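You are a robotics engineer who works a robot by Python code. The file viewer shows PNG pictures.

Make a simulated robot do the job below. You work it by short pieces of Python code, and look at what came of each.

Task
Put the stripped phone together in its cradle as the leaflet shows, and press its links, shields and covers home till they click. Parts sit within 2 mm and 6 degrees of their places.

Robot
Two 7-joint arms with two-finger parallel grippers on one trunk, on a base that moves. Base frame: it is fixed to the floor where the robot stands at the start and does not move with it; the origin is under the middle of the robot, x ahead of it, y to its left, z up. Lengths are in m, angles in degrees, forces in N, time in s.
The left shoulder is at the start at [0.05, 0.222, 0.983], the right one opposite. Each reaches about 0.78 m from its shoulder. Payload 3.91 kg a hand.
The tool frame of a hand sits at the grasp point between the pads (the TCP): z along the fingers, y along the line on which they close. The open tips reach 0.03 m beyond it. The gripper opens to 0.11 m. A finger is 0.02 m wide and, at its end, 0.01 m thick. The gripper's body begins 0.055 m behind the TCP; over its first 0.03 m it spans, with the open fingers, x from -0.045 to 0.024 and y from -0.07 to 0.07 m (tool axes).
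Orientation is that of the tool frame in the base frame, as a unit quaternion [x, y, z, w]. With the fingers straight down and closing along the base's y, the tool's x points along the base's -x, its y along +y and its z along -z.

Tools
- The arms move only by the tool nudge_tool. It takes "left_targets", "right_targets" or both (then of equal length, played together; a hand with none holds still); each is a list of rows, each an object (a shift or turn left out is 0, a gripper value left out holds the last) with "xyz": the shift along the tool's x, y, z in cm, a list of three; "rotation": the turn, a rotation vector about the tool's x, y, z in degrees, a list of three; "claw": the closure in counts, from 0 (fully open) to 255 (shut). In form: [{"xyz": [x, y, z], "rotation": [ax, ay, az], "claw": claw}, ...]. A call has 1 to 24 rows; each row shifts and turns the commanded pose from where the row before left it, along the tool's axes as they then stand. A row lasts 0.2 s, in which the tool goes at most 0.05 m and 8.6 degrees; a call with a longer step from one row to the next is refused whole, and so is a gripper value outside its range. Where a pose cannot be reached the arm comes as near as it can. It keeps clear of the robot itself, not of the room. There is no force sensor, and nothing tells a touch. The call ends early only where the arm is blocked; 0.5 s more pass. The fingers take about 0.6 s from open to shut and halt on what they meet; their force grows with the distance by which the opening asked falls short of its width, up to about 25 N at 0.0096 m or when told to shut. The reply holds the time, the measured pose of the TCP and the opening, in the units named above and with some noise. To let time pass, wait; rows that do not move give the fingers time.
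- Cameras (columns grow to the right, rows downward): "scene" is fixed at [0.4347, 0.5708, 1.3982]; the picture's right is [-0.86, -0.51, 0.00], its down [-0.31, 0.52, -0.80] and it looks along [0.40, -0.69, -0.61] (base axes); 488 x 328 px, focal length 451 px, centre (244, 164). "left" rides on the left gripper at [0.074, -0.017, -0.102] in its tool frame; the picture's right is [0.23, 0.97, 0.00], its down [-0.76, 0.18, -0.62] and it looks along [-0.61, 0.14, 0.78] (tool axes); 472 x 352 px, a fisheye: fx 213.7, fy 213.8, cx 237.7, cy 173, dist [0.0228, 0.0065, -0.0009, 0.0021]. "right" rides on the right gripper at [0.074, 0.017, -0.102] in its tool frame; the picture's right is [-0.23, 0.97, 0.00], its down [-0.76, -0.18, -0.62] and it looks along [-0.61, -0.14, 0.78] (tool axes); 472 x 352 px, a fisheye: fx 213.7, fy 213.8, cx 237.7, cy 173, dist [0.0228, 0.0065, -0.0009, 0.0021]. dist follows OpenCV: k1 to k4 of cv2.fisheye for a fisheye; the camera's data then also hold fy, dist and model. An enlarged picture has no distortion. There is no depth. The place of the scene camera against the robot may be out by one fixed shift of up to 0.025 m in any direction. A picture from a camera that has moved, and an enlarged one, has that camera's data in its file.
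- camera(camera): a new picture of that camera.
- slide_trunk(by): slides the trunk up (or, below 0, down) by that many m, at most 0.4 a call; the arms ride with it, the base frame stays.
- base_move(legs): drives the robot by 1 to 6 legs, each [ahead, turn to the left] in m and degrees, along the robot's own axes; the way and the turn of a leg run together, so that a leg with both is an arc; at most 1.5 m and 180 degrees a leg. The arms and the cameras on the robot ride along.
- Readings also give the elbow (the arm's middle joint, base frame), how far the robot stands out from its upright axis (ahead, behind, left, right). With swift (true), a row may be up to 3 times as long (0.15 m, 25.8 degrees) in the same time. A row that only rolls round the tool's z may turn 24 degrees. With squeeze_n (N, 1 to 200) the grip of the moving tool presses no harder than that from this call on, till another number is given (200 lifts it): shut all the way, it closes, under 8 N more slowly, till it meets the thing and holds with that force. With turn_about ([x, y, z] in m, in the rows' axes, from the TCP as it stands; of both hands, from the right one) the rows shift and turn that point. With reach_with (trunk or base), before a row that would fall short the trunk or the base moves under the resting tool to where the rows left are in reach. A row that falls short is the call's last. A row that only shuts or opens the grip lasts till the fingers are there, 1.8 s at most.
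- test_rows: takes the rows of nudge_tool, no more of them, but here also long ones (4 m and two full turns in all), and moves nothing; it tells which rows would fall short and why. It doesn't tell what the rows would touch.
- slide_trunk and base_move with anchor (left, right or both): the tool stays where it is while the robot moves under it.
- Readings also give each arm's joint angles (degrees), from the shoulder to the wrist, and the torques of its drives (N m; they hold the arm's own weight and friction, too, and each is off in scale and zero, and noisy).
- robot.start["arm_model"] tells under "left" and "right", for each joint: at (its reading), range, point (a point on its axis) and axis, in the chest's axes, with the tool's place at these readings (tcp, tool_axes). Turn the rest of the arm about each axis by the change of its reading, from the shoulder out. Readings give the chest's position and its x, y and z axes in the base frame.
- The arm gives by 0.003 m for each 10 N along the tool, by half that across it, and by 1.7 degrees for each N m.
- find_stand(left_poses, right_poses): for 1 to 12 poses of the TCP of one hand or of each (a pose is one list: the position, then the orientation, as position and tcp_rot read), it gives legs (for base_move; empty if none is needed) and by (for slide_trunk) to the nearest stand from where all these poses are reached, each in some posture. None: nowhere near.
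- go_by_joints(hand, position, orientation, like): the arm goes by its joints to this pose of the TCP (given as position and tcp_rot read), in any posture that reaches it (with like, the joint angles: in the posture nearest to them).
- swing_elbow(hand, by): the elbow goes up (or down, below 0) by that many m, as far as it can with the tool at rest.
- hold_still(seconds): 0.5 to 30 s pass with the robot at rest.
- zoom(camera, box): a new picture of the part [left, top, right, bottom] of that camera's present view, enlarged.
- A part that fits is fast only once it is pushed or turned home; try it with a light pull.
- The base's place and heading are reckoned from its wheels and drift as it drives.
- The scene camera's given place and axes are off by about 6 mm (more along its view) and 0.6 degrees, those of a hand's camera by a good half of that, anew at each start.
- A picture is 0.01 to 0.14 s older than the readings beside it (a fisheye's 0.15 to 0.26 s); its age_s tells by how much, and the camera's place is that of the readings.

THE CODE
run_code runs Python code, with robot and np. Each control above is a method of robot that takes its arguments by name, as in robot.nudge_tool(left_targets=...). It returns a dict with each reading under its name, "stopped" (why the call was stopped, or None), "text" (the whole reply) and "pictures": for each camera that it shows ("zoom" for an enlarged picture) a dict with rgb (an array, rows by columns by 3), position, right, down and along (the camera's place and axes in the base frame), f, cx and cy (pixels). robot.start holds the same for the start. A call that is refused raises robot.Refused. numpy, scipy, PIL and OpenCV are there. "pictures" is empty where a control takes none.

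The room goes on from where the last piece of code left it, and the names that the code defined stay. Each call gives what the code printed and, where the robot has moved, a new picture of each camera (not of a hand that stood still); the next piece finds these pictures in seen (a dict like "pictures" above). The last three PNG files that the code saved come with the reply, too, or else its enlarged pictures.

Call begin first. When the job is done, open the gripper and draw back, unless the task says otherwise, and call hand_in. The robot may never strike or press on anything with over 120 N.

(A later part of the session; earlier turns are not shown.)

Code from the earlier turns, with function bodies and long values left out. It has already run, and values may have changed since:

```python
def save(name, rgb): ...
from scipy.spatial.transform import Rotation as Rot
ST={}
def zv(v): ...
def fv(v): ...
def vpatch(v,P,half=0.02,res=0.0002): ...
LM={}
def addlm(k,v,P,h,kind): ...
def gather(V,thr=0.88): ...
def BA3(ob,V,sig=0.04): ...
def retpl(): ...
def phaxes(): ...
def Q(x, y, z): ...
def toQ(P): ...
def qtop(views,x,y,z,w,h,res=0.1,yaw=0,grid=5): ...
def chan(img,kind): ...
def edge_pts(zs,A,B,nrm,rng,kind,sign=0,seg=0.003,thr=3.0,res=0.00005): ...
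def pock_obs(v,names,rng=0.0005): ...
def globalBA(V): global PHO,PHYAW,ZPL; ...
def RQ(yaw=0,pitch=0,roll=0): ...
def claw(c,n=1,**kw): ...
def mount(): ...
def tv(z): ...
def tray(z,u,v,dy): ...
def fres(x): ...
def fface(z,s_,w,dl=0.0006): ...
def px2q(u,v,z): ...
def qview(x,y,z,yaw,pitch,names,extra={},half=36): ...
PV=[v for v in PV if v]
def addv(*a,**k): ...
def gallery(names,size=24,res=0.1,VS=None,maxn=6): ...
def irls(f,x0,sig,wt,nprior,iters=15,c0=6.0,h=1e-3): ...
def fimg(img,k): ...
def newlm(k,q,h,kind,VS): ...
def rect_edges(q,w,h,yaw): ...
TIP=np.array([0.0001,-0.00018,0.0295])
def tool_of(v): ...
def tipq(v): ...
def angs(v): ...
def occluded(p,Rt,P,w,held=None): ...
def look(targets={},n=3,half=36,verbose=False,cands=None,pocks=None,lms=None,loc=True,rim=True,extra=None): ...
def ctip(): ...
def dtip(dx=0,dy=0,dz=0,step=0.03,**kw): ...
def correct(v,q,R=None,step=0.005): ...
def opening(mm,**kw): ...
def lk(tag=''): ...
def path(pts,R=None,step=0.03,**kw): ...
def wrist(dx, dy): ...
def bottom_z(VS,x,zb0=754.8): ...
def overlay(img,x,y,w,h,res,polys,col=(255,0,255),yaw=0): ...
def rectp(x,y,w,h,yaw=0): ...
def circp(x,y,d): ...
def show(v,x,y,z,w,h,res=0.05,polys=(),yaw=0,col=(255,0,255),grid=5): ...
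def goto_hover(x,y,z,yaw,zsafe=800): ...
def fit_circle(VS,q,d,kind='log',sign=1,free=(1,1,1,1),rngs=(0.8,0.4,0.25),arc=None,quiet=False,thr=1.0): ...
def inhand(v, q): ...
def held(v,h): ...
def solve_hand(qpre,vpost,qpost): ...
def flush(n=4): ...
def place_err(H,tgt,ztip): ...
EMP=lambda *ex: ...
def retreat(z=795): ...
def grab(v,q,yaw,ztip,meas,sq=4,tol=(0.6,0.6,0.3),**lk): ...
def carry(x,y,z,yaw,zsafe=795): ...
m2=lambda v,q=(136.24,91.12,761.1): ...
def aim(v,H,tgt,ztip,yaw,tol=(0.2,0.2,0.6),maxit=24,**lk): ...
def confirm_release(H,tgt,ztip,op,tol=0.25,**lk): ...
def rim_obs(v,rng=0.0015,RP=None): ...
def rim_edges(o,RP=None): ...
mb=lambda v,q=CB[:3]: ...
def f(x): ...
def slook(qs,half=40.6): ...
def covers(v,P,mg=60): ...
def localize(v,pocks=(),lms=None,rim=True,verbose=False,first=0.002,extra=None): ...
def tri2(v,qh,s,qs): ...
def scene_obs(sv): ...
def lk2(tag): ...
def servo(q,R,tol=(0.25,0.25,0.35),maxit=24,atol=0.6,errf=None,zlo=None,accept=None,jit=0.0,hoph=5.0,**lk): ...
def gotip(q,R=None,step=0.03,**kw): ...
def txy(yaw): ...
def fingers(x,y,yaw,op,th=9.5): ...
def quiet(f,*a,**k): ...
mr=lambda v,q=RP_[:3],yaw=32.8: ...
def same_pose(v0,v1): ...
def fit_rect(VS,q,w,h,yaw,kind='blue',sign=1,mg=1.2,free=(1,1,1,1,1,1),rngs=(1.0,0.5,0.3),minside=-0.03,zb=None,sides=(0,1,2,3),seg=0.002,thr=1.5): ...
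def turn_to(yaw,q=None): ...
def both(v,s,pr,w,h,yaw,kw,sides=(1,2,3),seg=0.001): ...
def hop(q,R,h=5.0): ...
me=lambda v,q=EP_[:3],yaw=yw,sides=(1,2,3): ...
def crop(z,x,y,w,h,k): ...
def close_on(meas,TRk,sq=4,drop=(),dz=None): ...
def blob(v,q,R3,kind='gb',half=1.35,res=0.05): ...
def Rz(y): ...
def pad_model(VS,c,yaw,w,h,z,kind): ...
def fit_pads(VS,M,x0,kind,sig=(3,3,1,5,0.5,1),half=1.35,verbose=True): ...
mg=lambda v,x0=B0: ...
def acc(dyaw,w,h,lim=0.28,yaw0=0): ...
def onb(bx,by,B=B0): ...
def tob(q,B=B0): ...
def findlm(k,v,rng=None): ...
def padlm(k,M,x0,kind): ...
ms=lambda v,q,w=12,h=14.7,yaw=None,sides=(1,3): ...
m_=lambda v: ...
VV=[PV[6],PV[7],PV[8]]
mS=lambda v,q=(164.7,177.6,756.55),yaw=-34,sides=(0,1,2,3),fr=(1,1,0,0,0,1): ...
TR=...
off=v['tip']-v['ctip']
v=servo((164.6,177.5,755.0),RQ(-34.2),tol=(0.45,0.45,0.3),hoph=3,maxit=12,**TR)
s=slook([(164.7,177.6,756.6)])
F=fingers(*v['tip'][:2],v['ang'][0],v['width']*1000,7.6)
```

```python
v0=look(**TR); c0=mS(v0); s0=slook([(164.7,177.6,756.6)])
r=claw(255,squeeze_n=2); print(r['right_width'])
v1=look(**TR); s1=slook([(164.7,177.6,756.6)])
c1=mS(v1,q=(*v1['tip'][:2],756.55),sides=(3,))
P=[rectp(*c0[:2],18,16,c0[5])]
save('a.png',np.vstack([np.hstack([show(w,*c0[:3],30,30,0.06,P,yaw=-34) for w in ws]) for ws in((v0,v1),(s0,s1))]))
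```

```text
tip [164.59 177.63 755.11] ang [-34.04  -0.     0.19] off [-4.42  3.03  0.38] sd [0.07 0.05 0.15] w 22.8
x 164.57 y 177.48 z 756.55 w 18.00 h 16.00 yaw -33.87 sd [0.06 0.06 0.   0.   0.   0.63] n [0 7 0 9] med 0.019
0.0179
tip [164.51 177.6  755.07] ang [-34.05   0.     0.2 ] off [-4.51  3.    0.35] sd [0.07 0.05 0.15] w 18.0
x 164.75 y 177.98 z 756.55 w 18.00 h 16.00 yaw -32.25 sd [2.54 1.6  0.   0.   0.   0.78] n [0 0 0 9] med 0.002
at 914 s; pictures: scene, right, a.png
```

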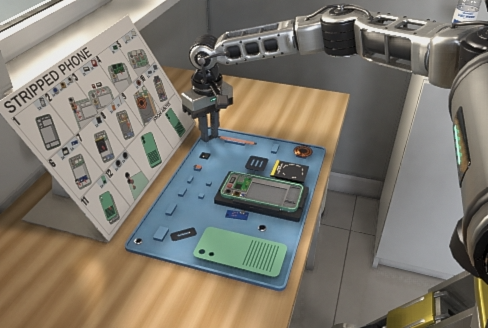

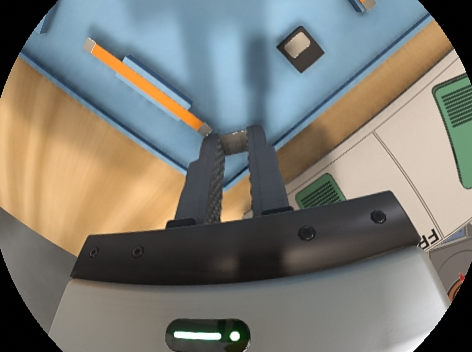

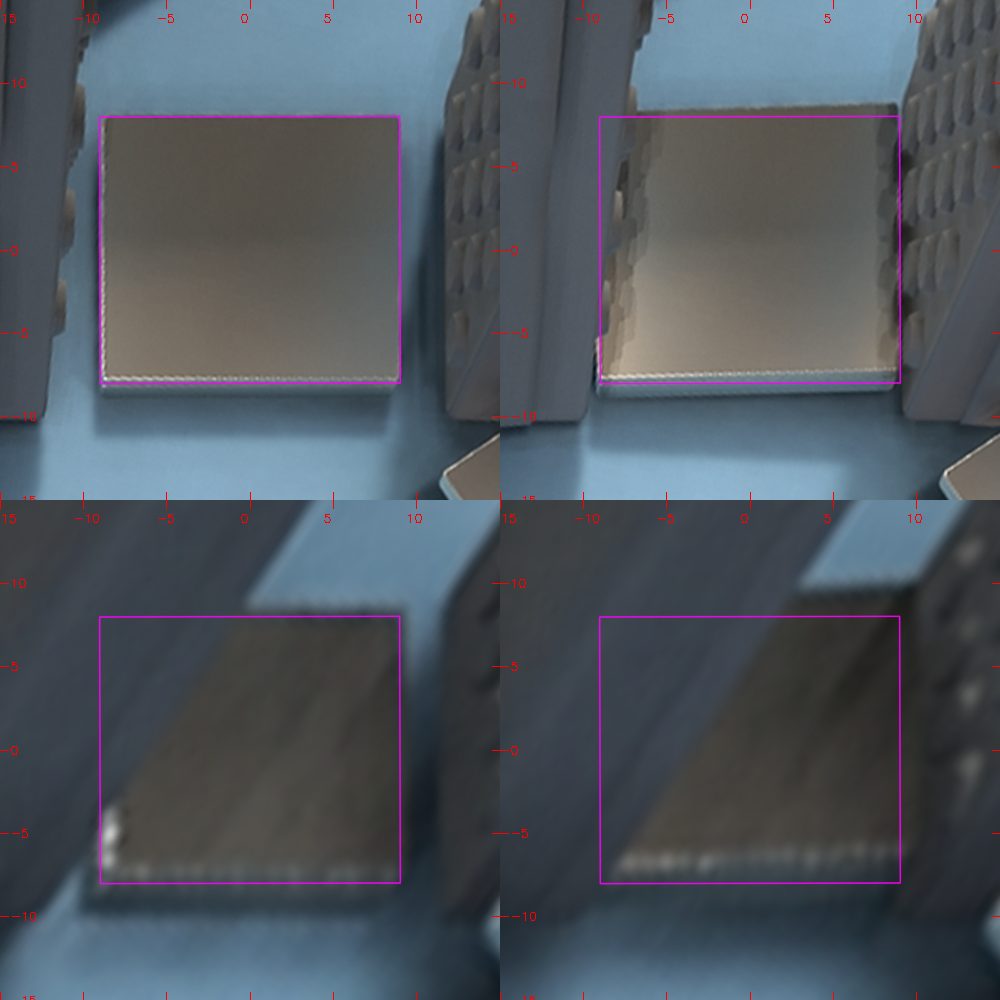

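```python
H=inhand(v1,(c0[0],c0[1],756.55+0.78)); print((H-TIP)*1000); H[1]=TIP[1]
tg=np.array([-0.9,50.17])
carry(3.3,49.3,783,0,zsafe=795)
TG=dict(targets={'p':None,'a':(25,68,775),'b':(5,-45,773),'c':(-26,15,773),'d':(22,15,773),'e':(-22,66,776)},n=0,pocks=['bat','spk','sub'],lms=[])
v=look(verbose=True,**TG)
q=held(v,H); print(q)
s=slook([q])
save('a.png',np.hstack([show(w,q[0],q[1],q[2],50,50,0.08,[rectp(q[0],q[1],18,16,v['ang'][0])]) for w in (v,s)]))
```

```text
[ 0.0654 -0.1073 -2.2538]
shift [-0.48 -0.46 -0.08] edges bat1:24/0.05 bat2:4/-0.01 bat3:17/-0.03 l:23/0.03 r:33/-0.03 sub3:2/0.11 t:7/0.05 lm {}
tip [ -0.13  50.09 782.03] ang [ 0.05 -0.32 -0.12] off [-3.43  0.79 -0.97] sd [0.04 0.04 0.07] w 18.0
[ -0.1375  50.0075 784.2827]
at 920 s; pictures: scene, right, a.png
```

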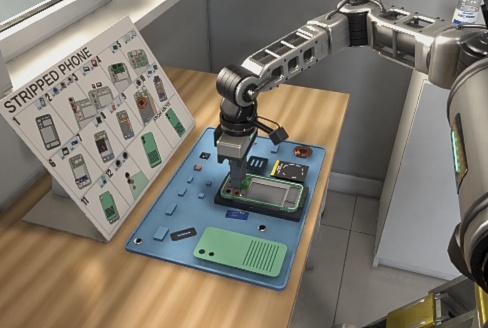

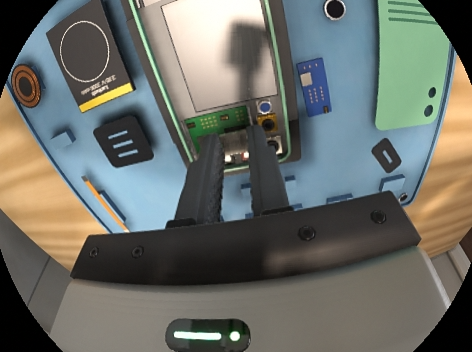

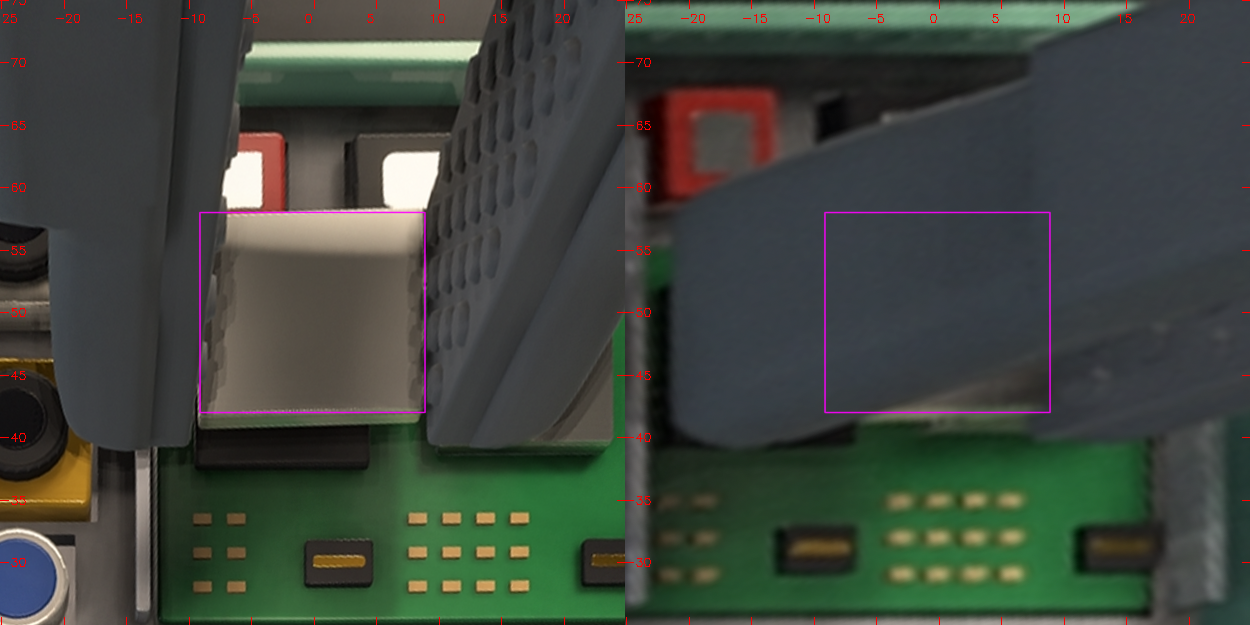

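```python
HOPL=0.7
v=aim(v,H,tg,775.05,0,tol=(0.22,0.22,0.5),jit=0.25,atol=0.7,accept=acc(0,18,16,0.3),**TG)
print(v['info'])
q=held(v,H); print(q)
save('a.png',show(v,q[0],q[1],q[2],60,50,0.07,[rectp(q[0],q[1],18,16,v['ang'][0])]))
```

```text
tip [ -0.95  50.   776.71] ang [-0.03 -0.28 -0.21] off [-3.49  0.54  0.19] sd [0.04 0.05 0.07] w 18.0
tip [ -0.92  50.03 775.78] ang [ 0.03 -0.25  0.5 ] off [-3.51  0.32  0.91] sd [0.04 0.05 0.08] w 18.0
tip [ -0.94  50.06 775.6 ] ang [ 0.06 -0.26  0.55] off [-3.53  0.35  1.72] sd [0.04 0.05 0.08] w 18.0
tip [ -0.96  50.19 775.41] ang [ 0.03 -0.28  0.46] off [-3.55  0.48  2.53] sd [0.04 0.05 0.07] w 18.0
  ok after 3 e [-0.04 -0.06  0.36] a [-0.5   0.18 -0.03]
shift [-0.29 -0.25 -0.39] edges bat1:24/0.01 bat2:3/0.02 bat3:18/-0.02 l:23/0.01 r:29/-0.01 t:7/0.01 lm {}
[ -0.9385  50.1119 777.664 ]
at 931 s; pictures: scene, right, a.png
```

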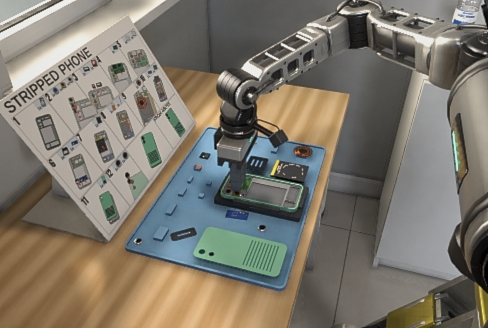

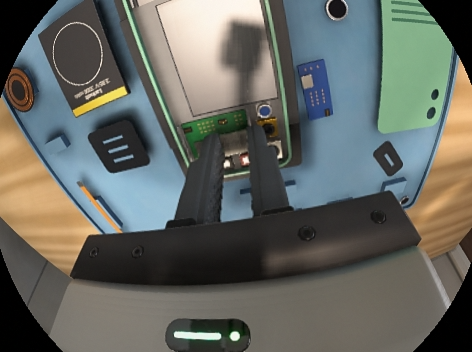

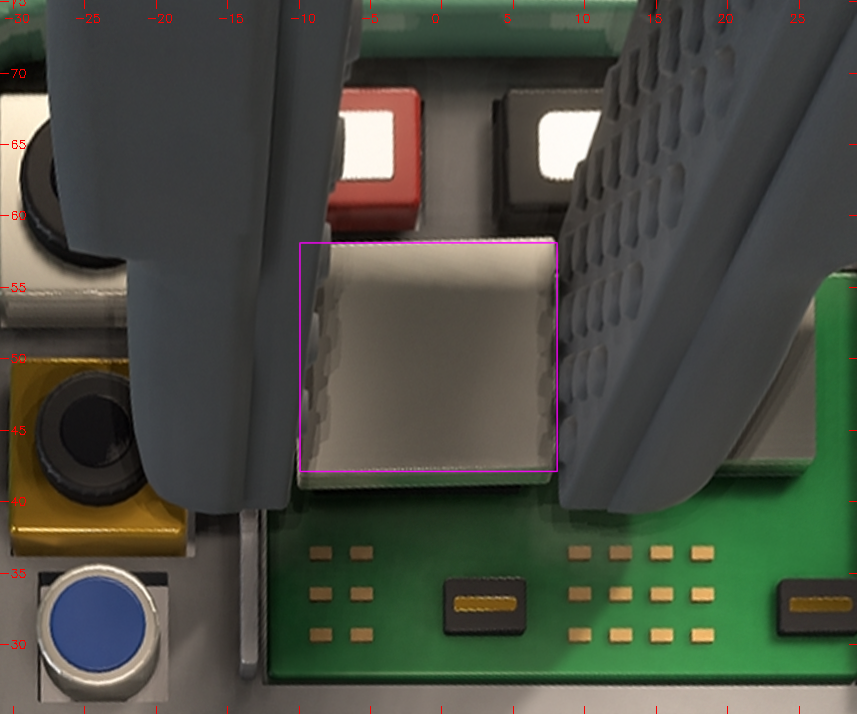

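```python
dtip(dz=6,step=0.002)
rt,up=phaxes()
Rr=Rot.from_rotvec(up*np.radians(2.7))*RQ(0)
gotip(ctip(),Rr)
v=look(verbose=True,**TG); q=held(v,H); print(q)
c=mS(v,q=q,yaw=0,sides=(3,))
save('a.png',show(v,q[0],q[1],q[2],60,50,0.07,[rectp(q[0],q[1],18,16,v['ang'][0])]))
```

```text
shift [-0.16 -0.21 -0.33] edges bat1:23/0.02 bat2:3/0.01 bat3:17/-0.04 l:23/0.04 r:30/-0.03 t:6/0.03 lm {}
tip [ -0.94  50.51 779.97] ang [-0.01 -0.49  2.55] off [-3.54  0.81  1.09] sd [0.04 0.05 0.08] w 18.0
[ -0.8388  50.4277 782.2256]
x -0.85 y 51.61 z 782.23 w 18.00 h 16.00 yaw 0.58 sd [3.   0.29 0.   0.   0.   3.28] n [0 0 0 3] med 0.018
at 934 s; pictures: scene, right, a.png
```

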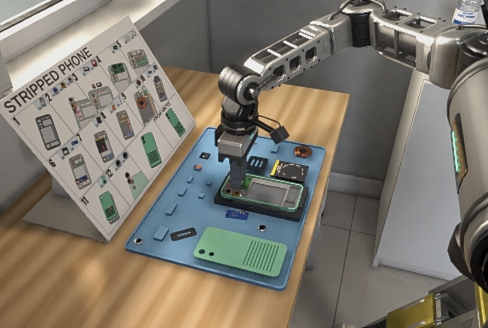

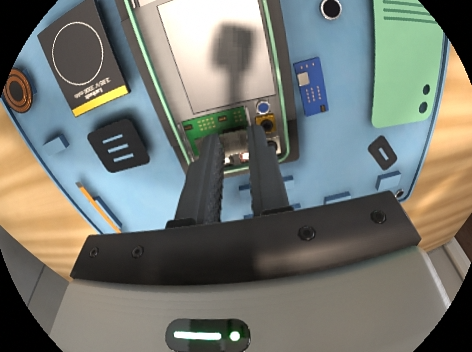

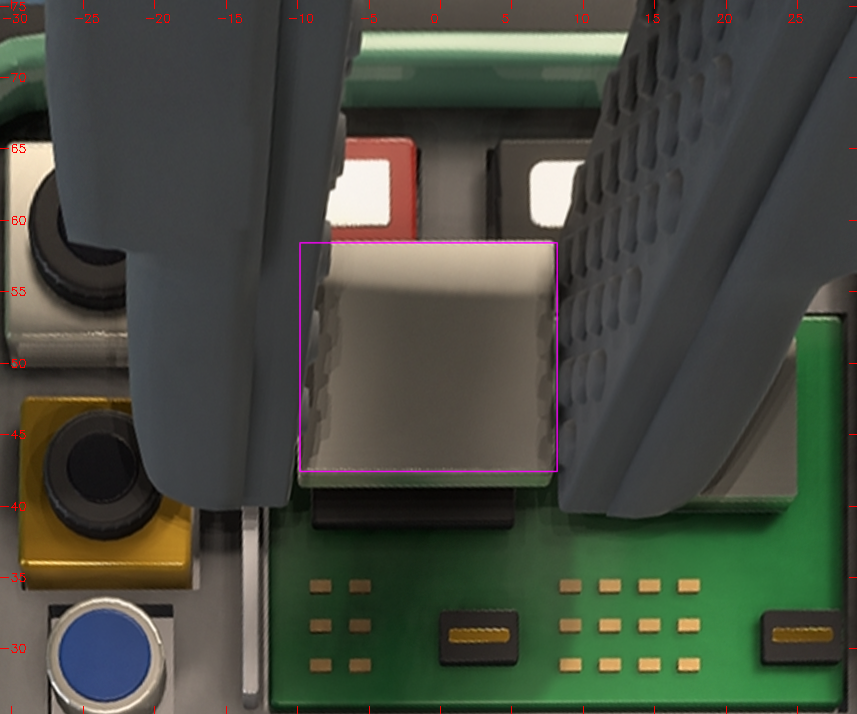

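```python
def aimR(v,H,tgt,ztip,R,tol=(0.2,0.2,0.6),maxit=24,**lk):
    ef=place_err(H,tgt,ztip); gotip(v['ctip']-ef(v)+[0,0,0.5],step=0.002)
    return servo((0,0,0),R,tol=tol,errf=ef,maxit=maxit,**lk)
v=aimR(v,H,tg+[0.08,0],775.6,Rr,tol=(0.22,0.22,0.5),jit=0.25,atol=0.7,accept=acc(0,18,16,0.3),**TG)
q=held(v,H); print(q)
save('a.png',show(v,q[0],q[1],q[2],60,50,0.07,[rectp(q[0],q[1],18,16,v['ang'][0])]))
```

```text
tip [ -1.03  50.56 775.44] ang [ 0.03 -0.52  2.56] off [-3.64  1.11  0.43] sd [0.04 0.05 0.08] w 18.0
m2 a 140 tip [ -0.91  50.56 775.53] ang [0.52 0.12 2.9 ] off [-3.63  1.41  0.36] sd [0.04 0.05 0.08] w 18.0
m1 a 248 tip [ -1.51  49.64 775.95] ang [0.12 0.14 2.82] off [-4.22  0.65  0.74] sd [0.04 0.05 0.07] w 18.0
m2 a  85 tip [ -0.37  51.24 776.35] ang [0.04 0.   2.38] off [-3.28  2.06  1.26] sd [0.04 0.06 0.09] w 18.0
m0 a  58 tip [  0.08  50.84 776.16] ang [0.05 0.22 2.8 ] off [-2.69  1.91  1.26] sd [0.04 0.06 0.09] w 18.0
m1 a 202 tip [ -1.24  49.58 775.81] ang [0.03 0.22 2.8 ] off [-3.81  0.78  1.02] sd [0.04 0.04 0.07] w 18.0
m2 a 212 tip [ -1.09  49.63 776.26] ang [0.03 0.22 2.81] off [-3.71  0.71  1.5 ] sd [0.04 0.04 0.07] w 18.0
m1 a 188 tip [ -1.09  49.86 775.14] ang [-0.4 -0.3  2.9] off [-3.74  0.86  0.48] sd [0.04 0.04 0.07] w 18.0
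m2 a 273 tip [ -0.57  49.18 775.48] ang [-0.41 -0.27  2.99] off [-3.23  0.13  0.76] sd [0.04 0.04 0.07] w 18.0
tip [ -0.87  50.15 775.52] ang [-0.5  -0.24  2.96] off [-3.23  0.16  0.8 ] sd [0.04 0.04 0.07] w 18.0
  ok after 9 e [ 0.07 -0.1  -0.08] a [-0.31  0.18  0.5 ]
[ -0.754   50.0714 777.7714]
at 957 s; pictures: scene, right, a.png
```

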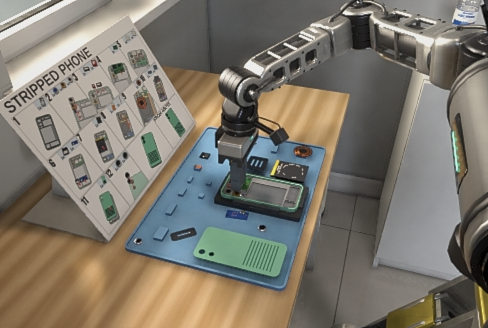

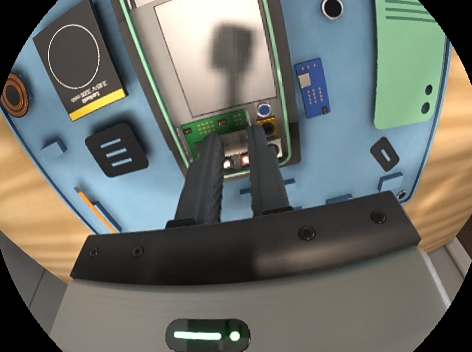

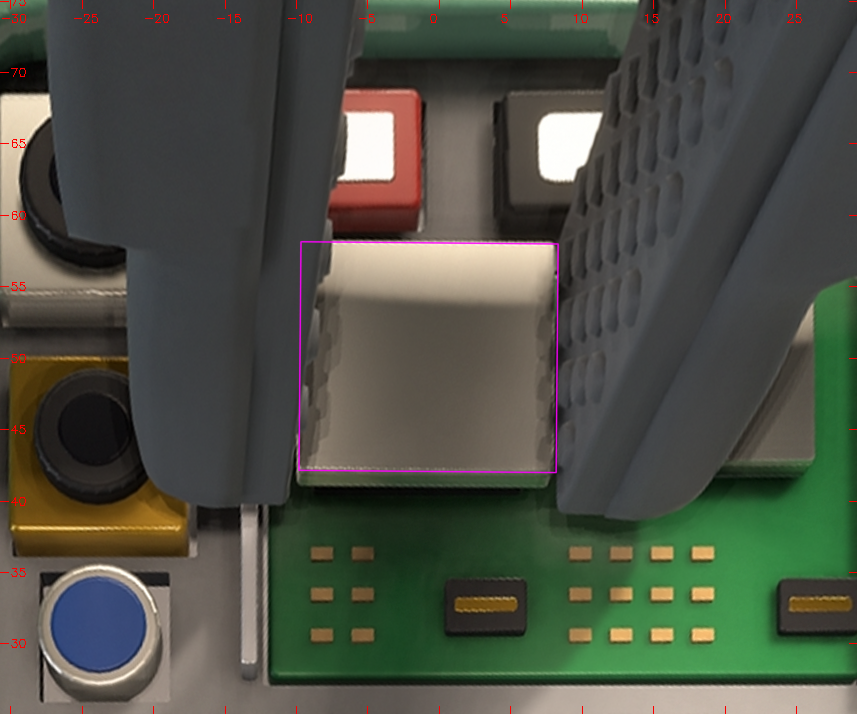

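```python
opening(21.4)
v=look(**TG); vB=[v]
a=show(v,10,50,773.4,60,40,0.07,[rectp(*tg,18,16),rectp(20.1,51.17,15,12)])
retreat(800); gotip((ctip()[0]+5,85,795),RQ(0))
TGs=dict(targets={'p':(10,50,773),'a':(25,68,775),'b':(5,-5,773),'c':(-26,25,773),'d':(22,25,773),'e':(-22,66,776)},n=0,pocks=['bat'],lms=['mb'])
v=look(**TGs); vB.append(v)
save('a.png',np.vstack([a,show(v,10,50,773.4,60,40,0.07,[rectp(*tg,18,16),rectp(20.1,51.17,15,12)])]))
```

```text
tip [ -0.95  50.2  775.59] ang [-0.38 -0.39  2.49] off [-3.31  0.21  0.87] sd [0.04 0.05 0.07] w 22.0
tip [  3.64  85.17 796.81] ang [ 0.11 -0.67  0.17] off [-3.72  0.17  1.81] sd [0.07 0.08 0.15] w 22.0
at 961 s; pictures: scene, right, a.png
```

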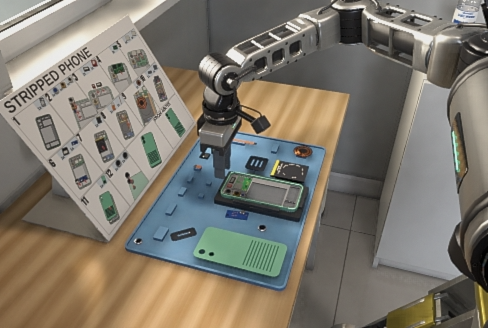

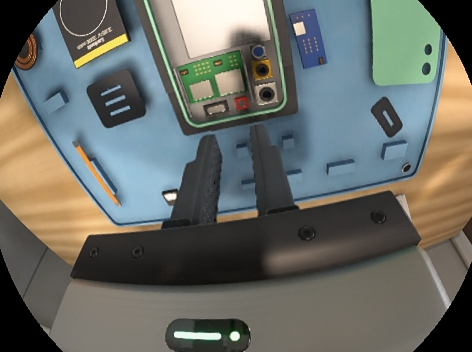

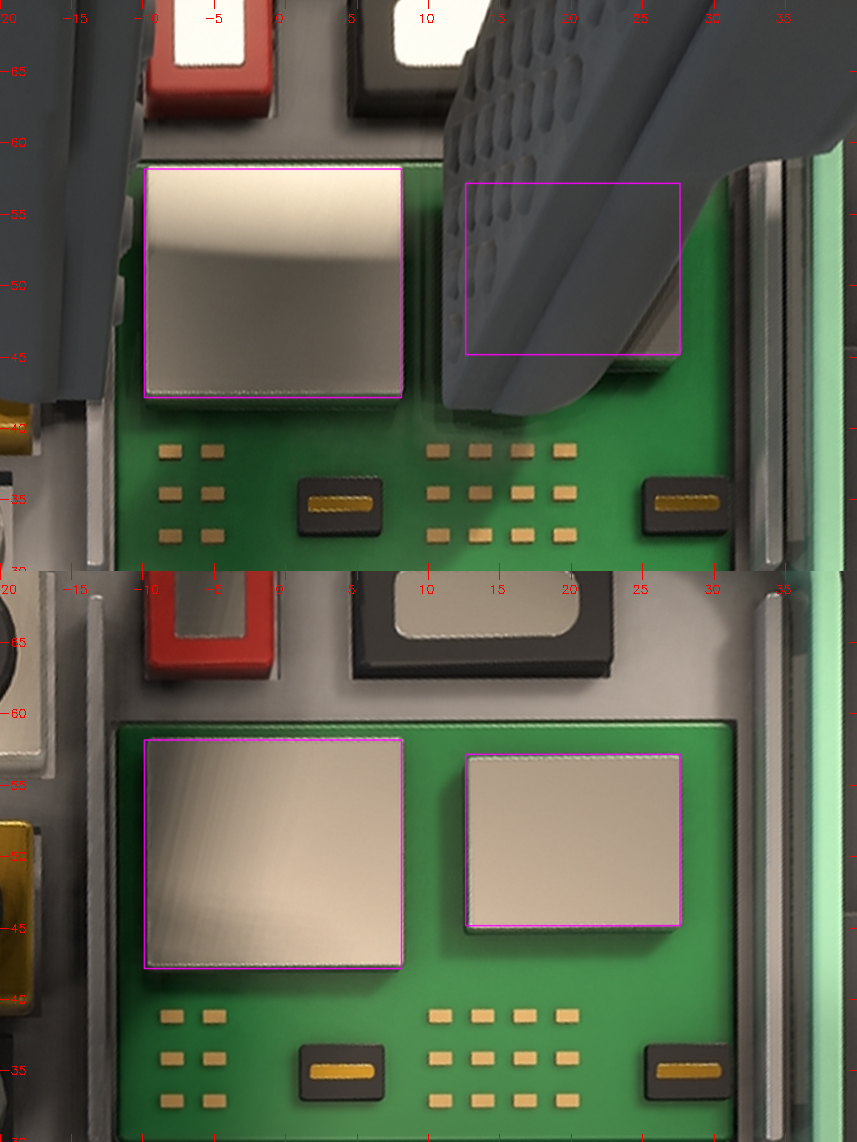

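```python
claw(255,squeeze_n=20)
def views3(TGx,pos):
    out=[]
    for (x,y,z,yaw) in pos:
        gotip((x,y,z),RQ(yaw),step=0.015); flush(1); out.append(look(**TGx))
    return out
POS3=[(25,130,800,0),(20,80,830,0),(-30,90,800,-30),(70,80,800,35)]
V3=views3(TGs,POS3)
def shfit(V):
    a=fit_rect(V,(*tg,773.4),18,16,0,kind='green',sign=1,mg=2,free=(1,1,1,0,0,1),seg=0.0015,rngs=(0.8,0.4,0.3))
    b=fit_rect(V,(20.1,51.15,773.4),15,12,0,kind='green',sign=1,mg=2,free=(1,1,1,0,0,1),seg=0.0015,rngs=(0.8,0.4,0.3))
    p=fit_pads(V,*LM['mb']['pads'])
    return a,b,p
pre=shfit(V3)
save('a.png',np.vstack([np.hstack([show(w,10,50,773.4,50,36,0.07,[rectp(*tg,18,16),rectp(20.1,51.17,15,12)]) for w in V3[i:i+2]]) for i in(0,2)]))
```

```text
tip [ 21.04 130.1  801.31] ang [ 0.1  -0.12 -0.14] off [-3.96  0.1   1.31] sd [0.11 0.06 0.2 ] w 0.2
tip [ 16.4   81.02 831.2 ] ang [ 0.07 -0.22 -0.  ] off [-3.6   1.02  1.2 ] sd [0.07 0.09 0.19] w 0.2
tip [-34.39  90.72 801.06] ang [-29.87  -0.39   0.02] off [-4.39  0.72  1.06] sd [0.1  0.05 0.15] w 0.2
tip [ 65.9   80.64 800.44] ang [34.72 -0.23 -0.39] off [-4.1   0.64  0.44] sd [0.12 0.11 0.22] w 0.2
x -0.76 y 50.33 z 773.52 w 18.00 h 16.00 yaw 0.00 sd [0.02 0.03 0.06 0.   0.   0.27] n [24 24  9 36] med 0.020
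x 20.18 y 51.01 z 773.56 w 15.00 h 12.00 yaw 0.43 sd [0.04 0.03 0.08 0.   0.   0.46] n [ 5 15  7 28] med 0.021
x 10.00 y 45.16 z 771.77 yaw 0.08 roll 0.07 pitch -0.01 sd [0.01 0.01 0.04 0.06 0.23 0.18] 45 rms 0.017
at 971 s; pictures: scene, right, a.png
```

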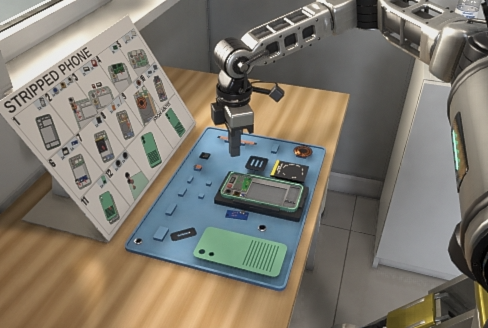

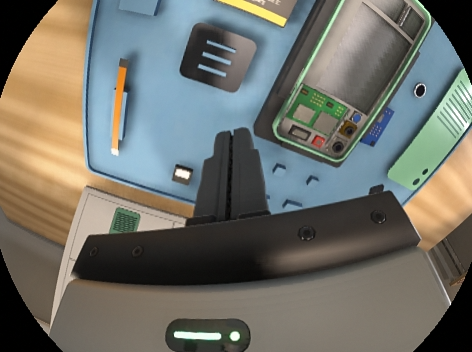

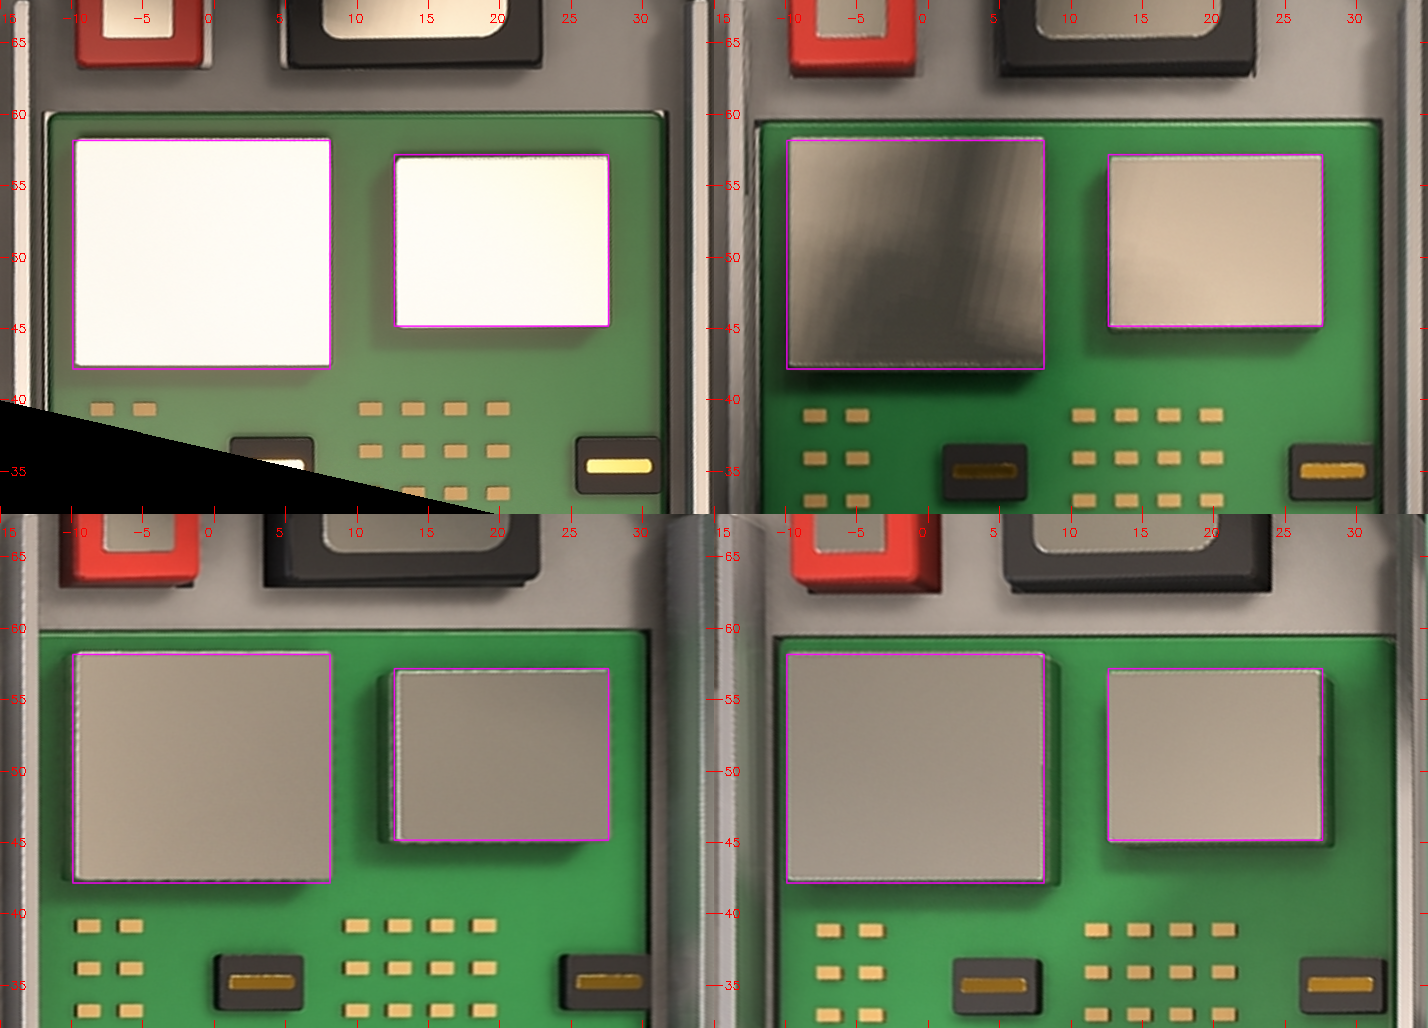

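```python
def press(x,y,ztop,depth,yaw,TGx,tol=0.6,R=None,st=1.0,zs=786):
    R=RQ(yaw) if R is None else R
    global HOPL
    c=ctip()
    if np.hypot(*(c[:2]-[x+3.7,y-0.7]))>5 and c[2]<zs-1: gotip((c[0],c[1],zs),step=0.006)
    gotip((x+3.7,y-0.7,max(zs,ztop+10)),R,step=0.012); v=look(**TGx)
    gotip(v['ctip']+np.array([x,y,ztop+4])-v['tip'],step=0.003); HOPL=0.7
    v=servo((x,y,ztop+3),R,tol=(tol,tol,1.0),atol=1.0,maxit=10,hoph=3,**TGx)
    o0=(v['tip']-v['ctip'])[2]; log=[]
    n=int(np.ceil((v['tip'][2]-ztop+depth)/st))
    for i in range(n):
        dtip(dz=-st,step=0.002); v,_=quiet(look,**TGx); d=(v['tip']-v['ctip'])[2]-o0
        print('  cz %.1f tip'%v['ctip'][2],np.round(v['tip'],2),'F~%.0f'%(d*3.3),'ang',np.round(v['ang'],1),'tq',np.round(ST.get('right_torques',[0]),1))
        if d>=depth: break
    return v
print([k for k in ST])
v=press(-0.8,50.3,773.5,6,0,TG)
save('a.png',show(v,10,50,773.4,60,40,0.07,[rectp(*tg,18,16),rectp(20.1,51.17,15,12)]))
dtip(dz=10,step=0.003)
```

```text
['stopped', 'time_s', 'left_position', 'left_tcp_rot', 'left_width', 'left_joint angles', 'left_joint torques', 'left_elbow', 'right_position', 'right_tcp_rot', 'right_width', 'right_joint angles', 'right_joint torques', 'right_elbow', 'trunk travel left (down, up)', 'robot x, y, heading', 'stands out', 'chest position', 'chest axes', "right joints allow a turn about the tool's z of", "left joints allow a turn about the tool's z of", 'right hand out of reach, approached as far as the arm can']
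tip [ -2.11  50.17 786.59] ang [-0.39 -0.37 -0.26] off [-5.01  0.57  0.59] sd [0.04 0.04 0.08] w 0.2
tip [ -0.27  50.81 777.31] ang [-0.39 -0.37 -0.26] off [-4.48  1.09  0.4 ] sd [0.04 0.05 0.07] w 0.2
  ok after 0 e [0.53 0.51 0.81] a [0.18 0.42 0.39]
  cz 775.9 tip [ -0.2   50.8  776.31] F~-0 ang [-0.3 -0.4 -0.2] tq [0]
  cz 774.9 tip [ -0.31  50.79 775.2 ] F~-0 ang [-0.4 -0.5 -0.3] tq [0]
  cz 773.9 tip [ -1.3   50.47 774.28] F~-0 ang [-0.3 -0.4 -0.3] tq [0]
  cz 772.9 tip [ -1.44  50.46 773.91] F~2 ang [-0.4 -0.4 -0.3] tq [0]
  cz 771.9 tip [ -1.43  50.45 773.88] F~5 ang [-0.4 -0.4 -0.3] tq [0]
  cz 770.9 tip [ -1.48  50.47 773.77] F~8 ang [-0.4 -0.5 -0.3] tq [0]
  cz 769.9 tip [ -1.47  50.51 773.84] F~12 ang [-0.3 -0.4 -0.2] tq [0]
  cz 768.9 tip [ -1.45  50.49 773.83] F~15 ang [-0.4 -0.4 -0.3] tq [0]
  cz 767.9 tip [ -1.46  50.49 773.85] F~18 ang [-0.3 -0.5 -0.2] tq [0]
  cz 766.9 tip [ -1.46  50.5  773.82] F~21 ang [-0.3 -0.5 -0.2] tq [0]
at 988 s; pictures: scene, right, a.png
```

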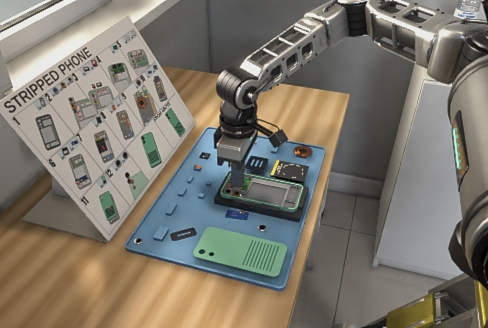

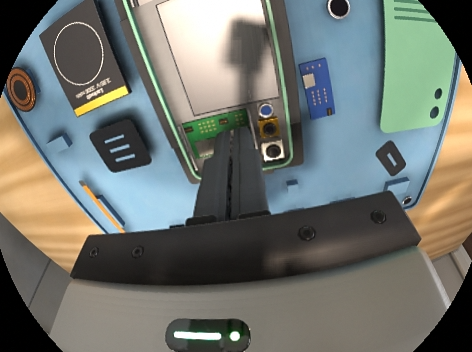

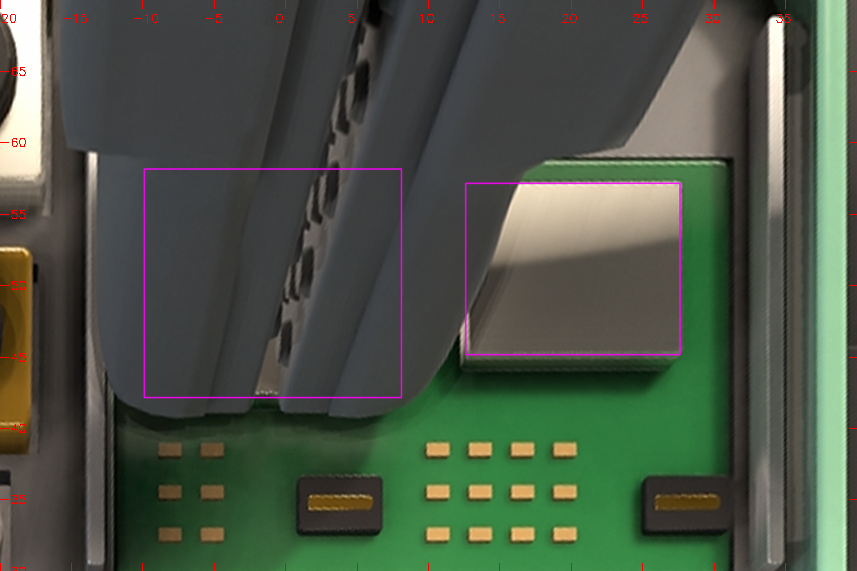

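```python
v=press(20.2,51.0,773.5,6,0,TG)
save('a.png',show(v,10,50,773.4,60,40,0.07,[rectp(*tg,18,16),rectp(20.1,51.17,15,12)]))
dtip(dz=10,step=0.003); gotip((*ctip()[:2],800),step=0.01)
V3b=views3(TGs,POS3); post=shfit(V3b)
print(pre)
save('b.png',np.vstack([np.hstack([show(w,10,50,773.4,50,36,0.07,[rectp(*tg,18,16),rectp(20.1,51.17,15,12)]) for w in V3b[i:i+2]]) for i in(0,2)]))
```

```text
tip [ 19.49  50.46 787.31] ang [-0.26 -0.39 -0.26] off [-4.41  0.16  1.31] sd [0.05 0.07 0.11] w 0.2
tip [ 20.13  51.76 777.34] ang [-0.37 -0.49 -0.26] off [-4.48  0.92  1.14] sd [0.04 0.07 0.1 ] w 0.2
tip [ 20.05  51.69 776.58] ang [-0.33 -0.48 -0.25] off [-4.86  1.79  1.38] sd [0.04 0.07 0.1 ] w 0.2
tip [ 20.34  50.73 775.62] ang [-0.35 -0.38 -0.3 ] off [-4.88  1.77  0.42] sd [0.04 0.07 0.1 ] w 0.2
  ok after 2 e [ 0.14 -0.27 -0.88] a [0.21 0.44 0.34]
  cz 774.2 tip [ 20.31  50.73 775.65] F~3 ang [-0.3 -0.4 -0.3] tq [0]
  cz 773.2 tip [ 20.66  49.79 774.47] F~3 ang [-0.3 -0.4 -0.2] tq [0]
  cz 772.2 tip [ 20.64  49.77 773.84] F~4 ang [-0.3 -0.4 -0.2] tq [0]
  cz 771.2 tip [ 20.49  49.95 773.91] F~8 ang [-0.3 -0.5 -0.2] tq [0]
  cz 770.2 tip [ 20.49  49.96 773.85] F~11 ang [-0.3 -0.5 -0.3] tq [0]
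  cz 769.2 tip [ 20.49  49.96 773.81] F~14 ang [-0.3 -0.5 -0.3] tq [0]
  cz 768.2 tip [ 20.49  49.97 773.79] F~17 ang [-0.3 -0.5 -0.3] tq [0]
  cz 767.2 tip [ 20.51  49.95 773.62] F~20 ang [-0.4 -0.7 -0.2] tq [0]
tip [ 20.61 131.13 800.95] ang [-0.31 -0.4  -0.19] off [-4.39  1.13  0.95] sd [0.11 0.06 0.2 ] w 0.2
tip [ 16.48  80.11 830.33] ang [-0.34 -0.29 -0.28] off [-3.52  0.11  0.33] sd [0.07 0.08 0.17] w 0.2
tip [-34.46  90.41 800.21] ang [-30.29  -0.4    0.02] off [-4.46  0.41  0.21] sd [0.1  0.05 0.16] w 0.2
tip [ 66.29  79.14 800.83] ang [34.84 -0.25 -0.21] off [-3.71 -0.86  0.83] sd [0.12 0.11 0.21] w 0.2
x -0.76 y 50.11 z 773.54 w 18.00 h 16.00 yaw -0.11 sd [0.02 0.03 0.06 0.   0.   0.27] n [24 24  9 36] med 0.026
x 20.20 y 51.12 z 773.63 w 15.00 h 12.00 yaw 0.31 sd [0.04 0.03 0.08 0.   0.   0.45] n [ 5 15  7 28] med 0.008
x 10.22 y 45.13 z 771.76 yaw -0.03 roll -0.03 pitch -0.15 sd [0.01 0.01 0.04 0.06 0.22 0.18] 44 rms 0.017
(array([ -0.7585,  50.3319, 773.5158,  18.    ,  16.    ,   0.0028]), array([ 20.1783,  51.0091, 773.5645,  15.    ,  12.    ,   0.431 ]), array([  9.9959,  45.1628, 771.7663,   0.0777,   0.0709,  -0.012 ]))
at 1014 s; pictures: scene, right, a.png, b.png
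```

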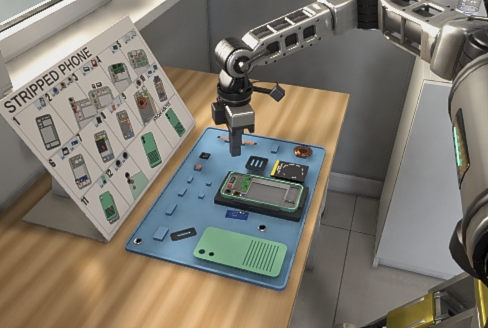

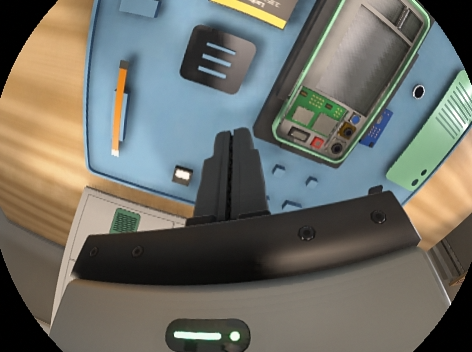

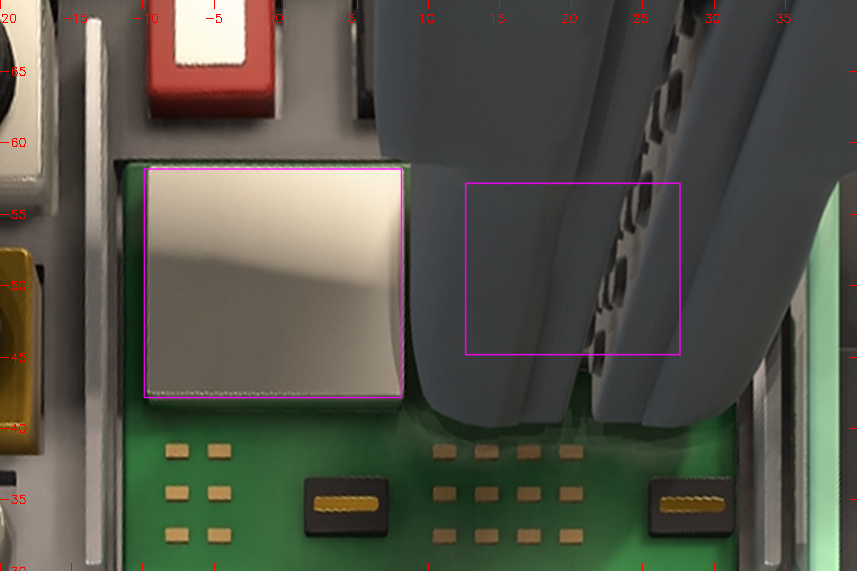

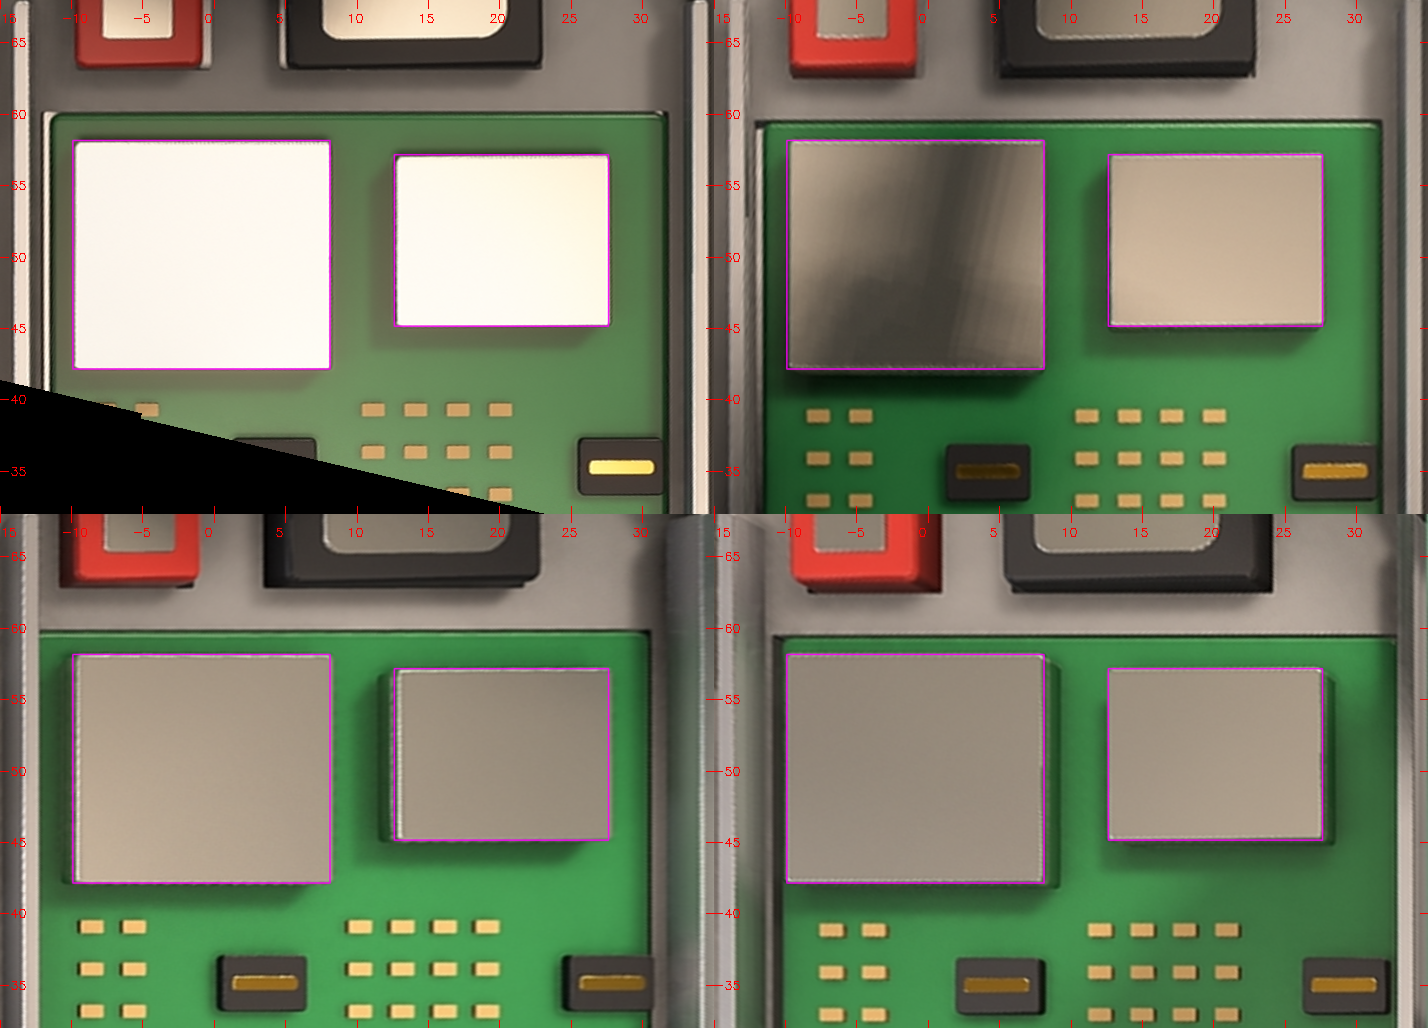

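```python
for w in V3b: localize(w,pocks=['bat'],lms=[])
BPn=fit_pads(V3b,*LM['mb']['pads'])
print(LM['mb']['pads'][1:],LM['spk']['rect'])
BP=np.array([BPn[0],BPn[1],771.85,BPn[3],0,0]); padlm('mb',LM['mb']['pads'][0],BP,LM['mb']['pads'][2])
opening(25)
goto_hover(97.5,161.5,775,0,zsafe=800)
TR=dict(targets={'p':None,'l':(45,158,762),'g':(168,150,761),'f':(168,70,761),'t':(22,68,776),'pd':(10,36,772)},n=0,pocks=[],lms=['link','fl1','fl2','mb'])
v=look(verbose=True,**TR)
x0,kw=LM['spk']['rect']
mK=lambda v,q=None: fit_rect([v],x0[:3] if q is None else q,*x0[3:],free=(1,1,0,0,0,1),minside=-9,rngs=(1.5,0.6,0.3),**kw)
c=mK(v)
save('a.png',show(v,93.65,162.2,758.55,50,50,0.07,[rectp(93.65,162.2,18.7,20.7),rectp(*c[:2],14,9)]))
```

```text
x 10.24 y 45.10 z 771.75 yaw -0.05 roll 0.04 pitch -0.19 sd [0.01 0.01 0.04 0.06 0.24 0.19] 44 rms 0.022
(array([ 10.1   ,  45.1912, 771.9426,   0.0574,   0.1336,  -0.1867]), 'gb') (array([ 93.672 , 158.1904, 758.9519,  14.0247,   9.0679,   0.1289]), {'kind': 'log', 'sign': -1, 'mg': 2})
shift [-0.44  1.39 -0.11] edges  lm {'link': 0.03, 'fl1': 0.08, 'fl2': 0.07}
tip [ 93.01 163.28 776.12] ang [ 0.09 -0.22  0.03] off [-4.49  1.78  1.12] sd [0.06 0.08 0.13] w 24.5
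x 93.69 y 158.26 z 758.95 w 14.02 h 9.07 yaw 0.26 sd [0.08 0.05 0.   0.   0.   1.01] n [2 2 5 5] med 0.010
at 1018 s; pictures: scene, right, a.png
```

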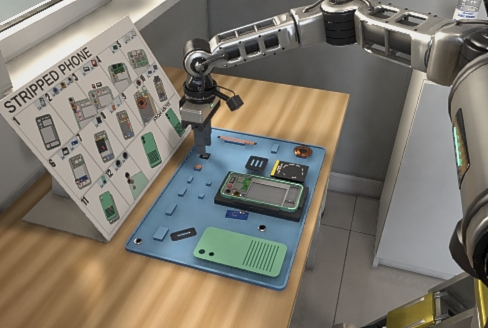

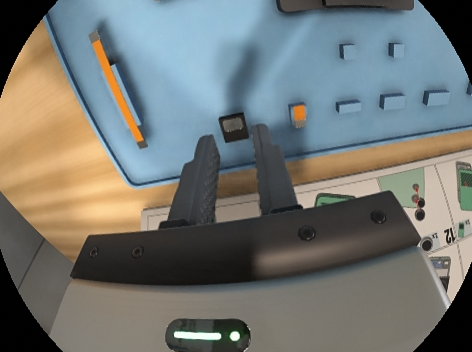

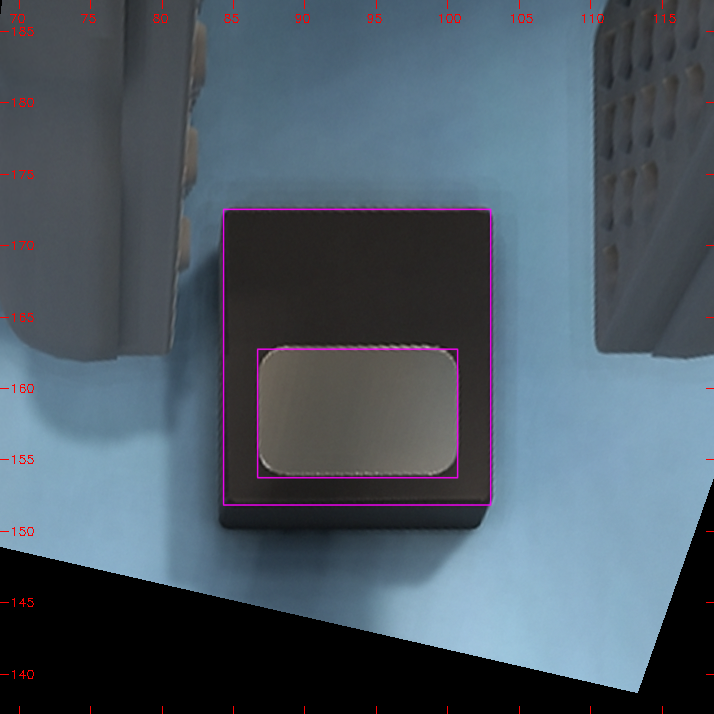

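```python
TR=dict(targets={'p':None,'l':(45,158,762),'g':(168,150,761),'f':(168,70,761)},n=0,pocks=[],lms=['link','fl1','fl2'],rim=False)
gotip(v['ctip']+np.array([93.67,162.25,756.8])-v['tip'],step=0.003); HOPL=1.0
v=servo((93.67,162.25,756.3),RQ(0),tol=(0.5,0.6,0.4),**TR)
v0,v1,c0,c1,H=close_on(mK,TR,sq=4)
save('a.png',np.hstack([show(w,93.65,162.2,758.55,40,40,0.07,[rectp(93.65,162.2,18.7,20.7),rectp(*c0[:2],14,9)]) for w in(v0,v1)]))
```

```text
tip [ 93.41 162.05 756.4 ] ang [ 0.02 -0.23  0.03] off [-4.74  1.58  0.72] sd [0.06 0.08 0.12] w 24.5
  ok after 0 e [-0.26 -0.2   0.1 ] a [-0.08  0.22 -0.02]
tip [ 93.47 162.04 756.39] ang [ 0.01 -0.22  0.02] off [-4.69  1.57  0.71] sd [0.06 0.08 0.12] w 24.5
x 93.70 y 158.28 z 758.95 w 14.02 h 9.07 yaw 0.08 sd [0.08 0.05 0.   0.   0.   1.01] n [2 2 5 5] med 0.013
width 0.0188
tip [ 93.49 162.   756.45] ang [-0.47 -0.14  0.07] off [-4.67  1.53  0.77] sd [0.06 0.07 0.12] w 18.8
hand moved [-0.   -0.03  0.05]
x 93.48 y 158.50 z 758.95 w 14.02 h 9.07 yaw -0.14 sd [0.08 0.05 0.   0.   0.   1.03] n [2 2 5 5] med 0.033
H [ 3.7156  0.0287 -2.9106] direct [ 3.4994 -0.0282 -2.517 ]
at 1023 s; pictures: scene, right, a.png
```

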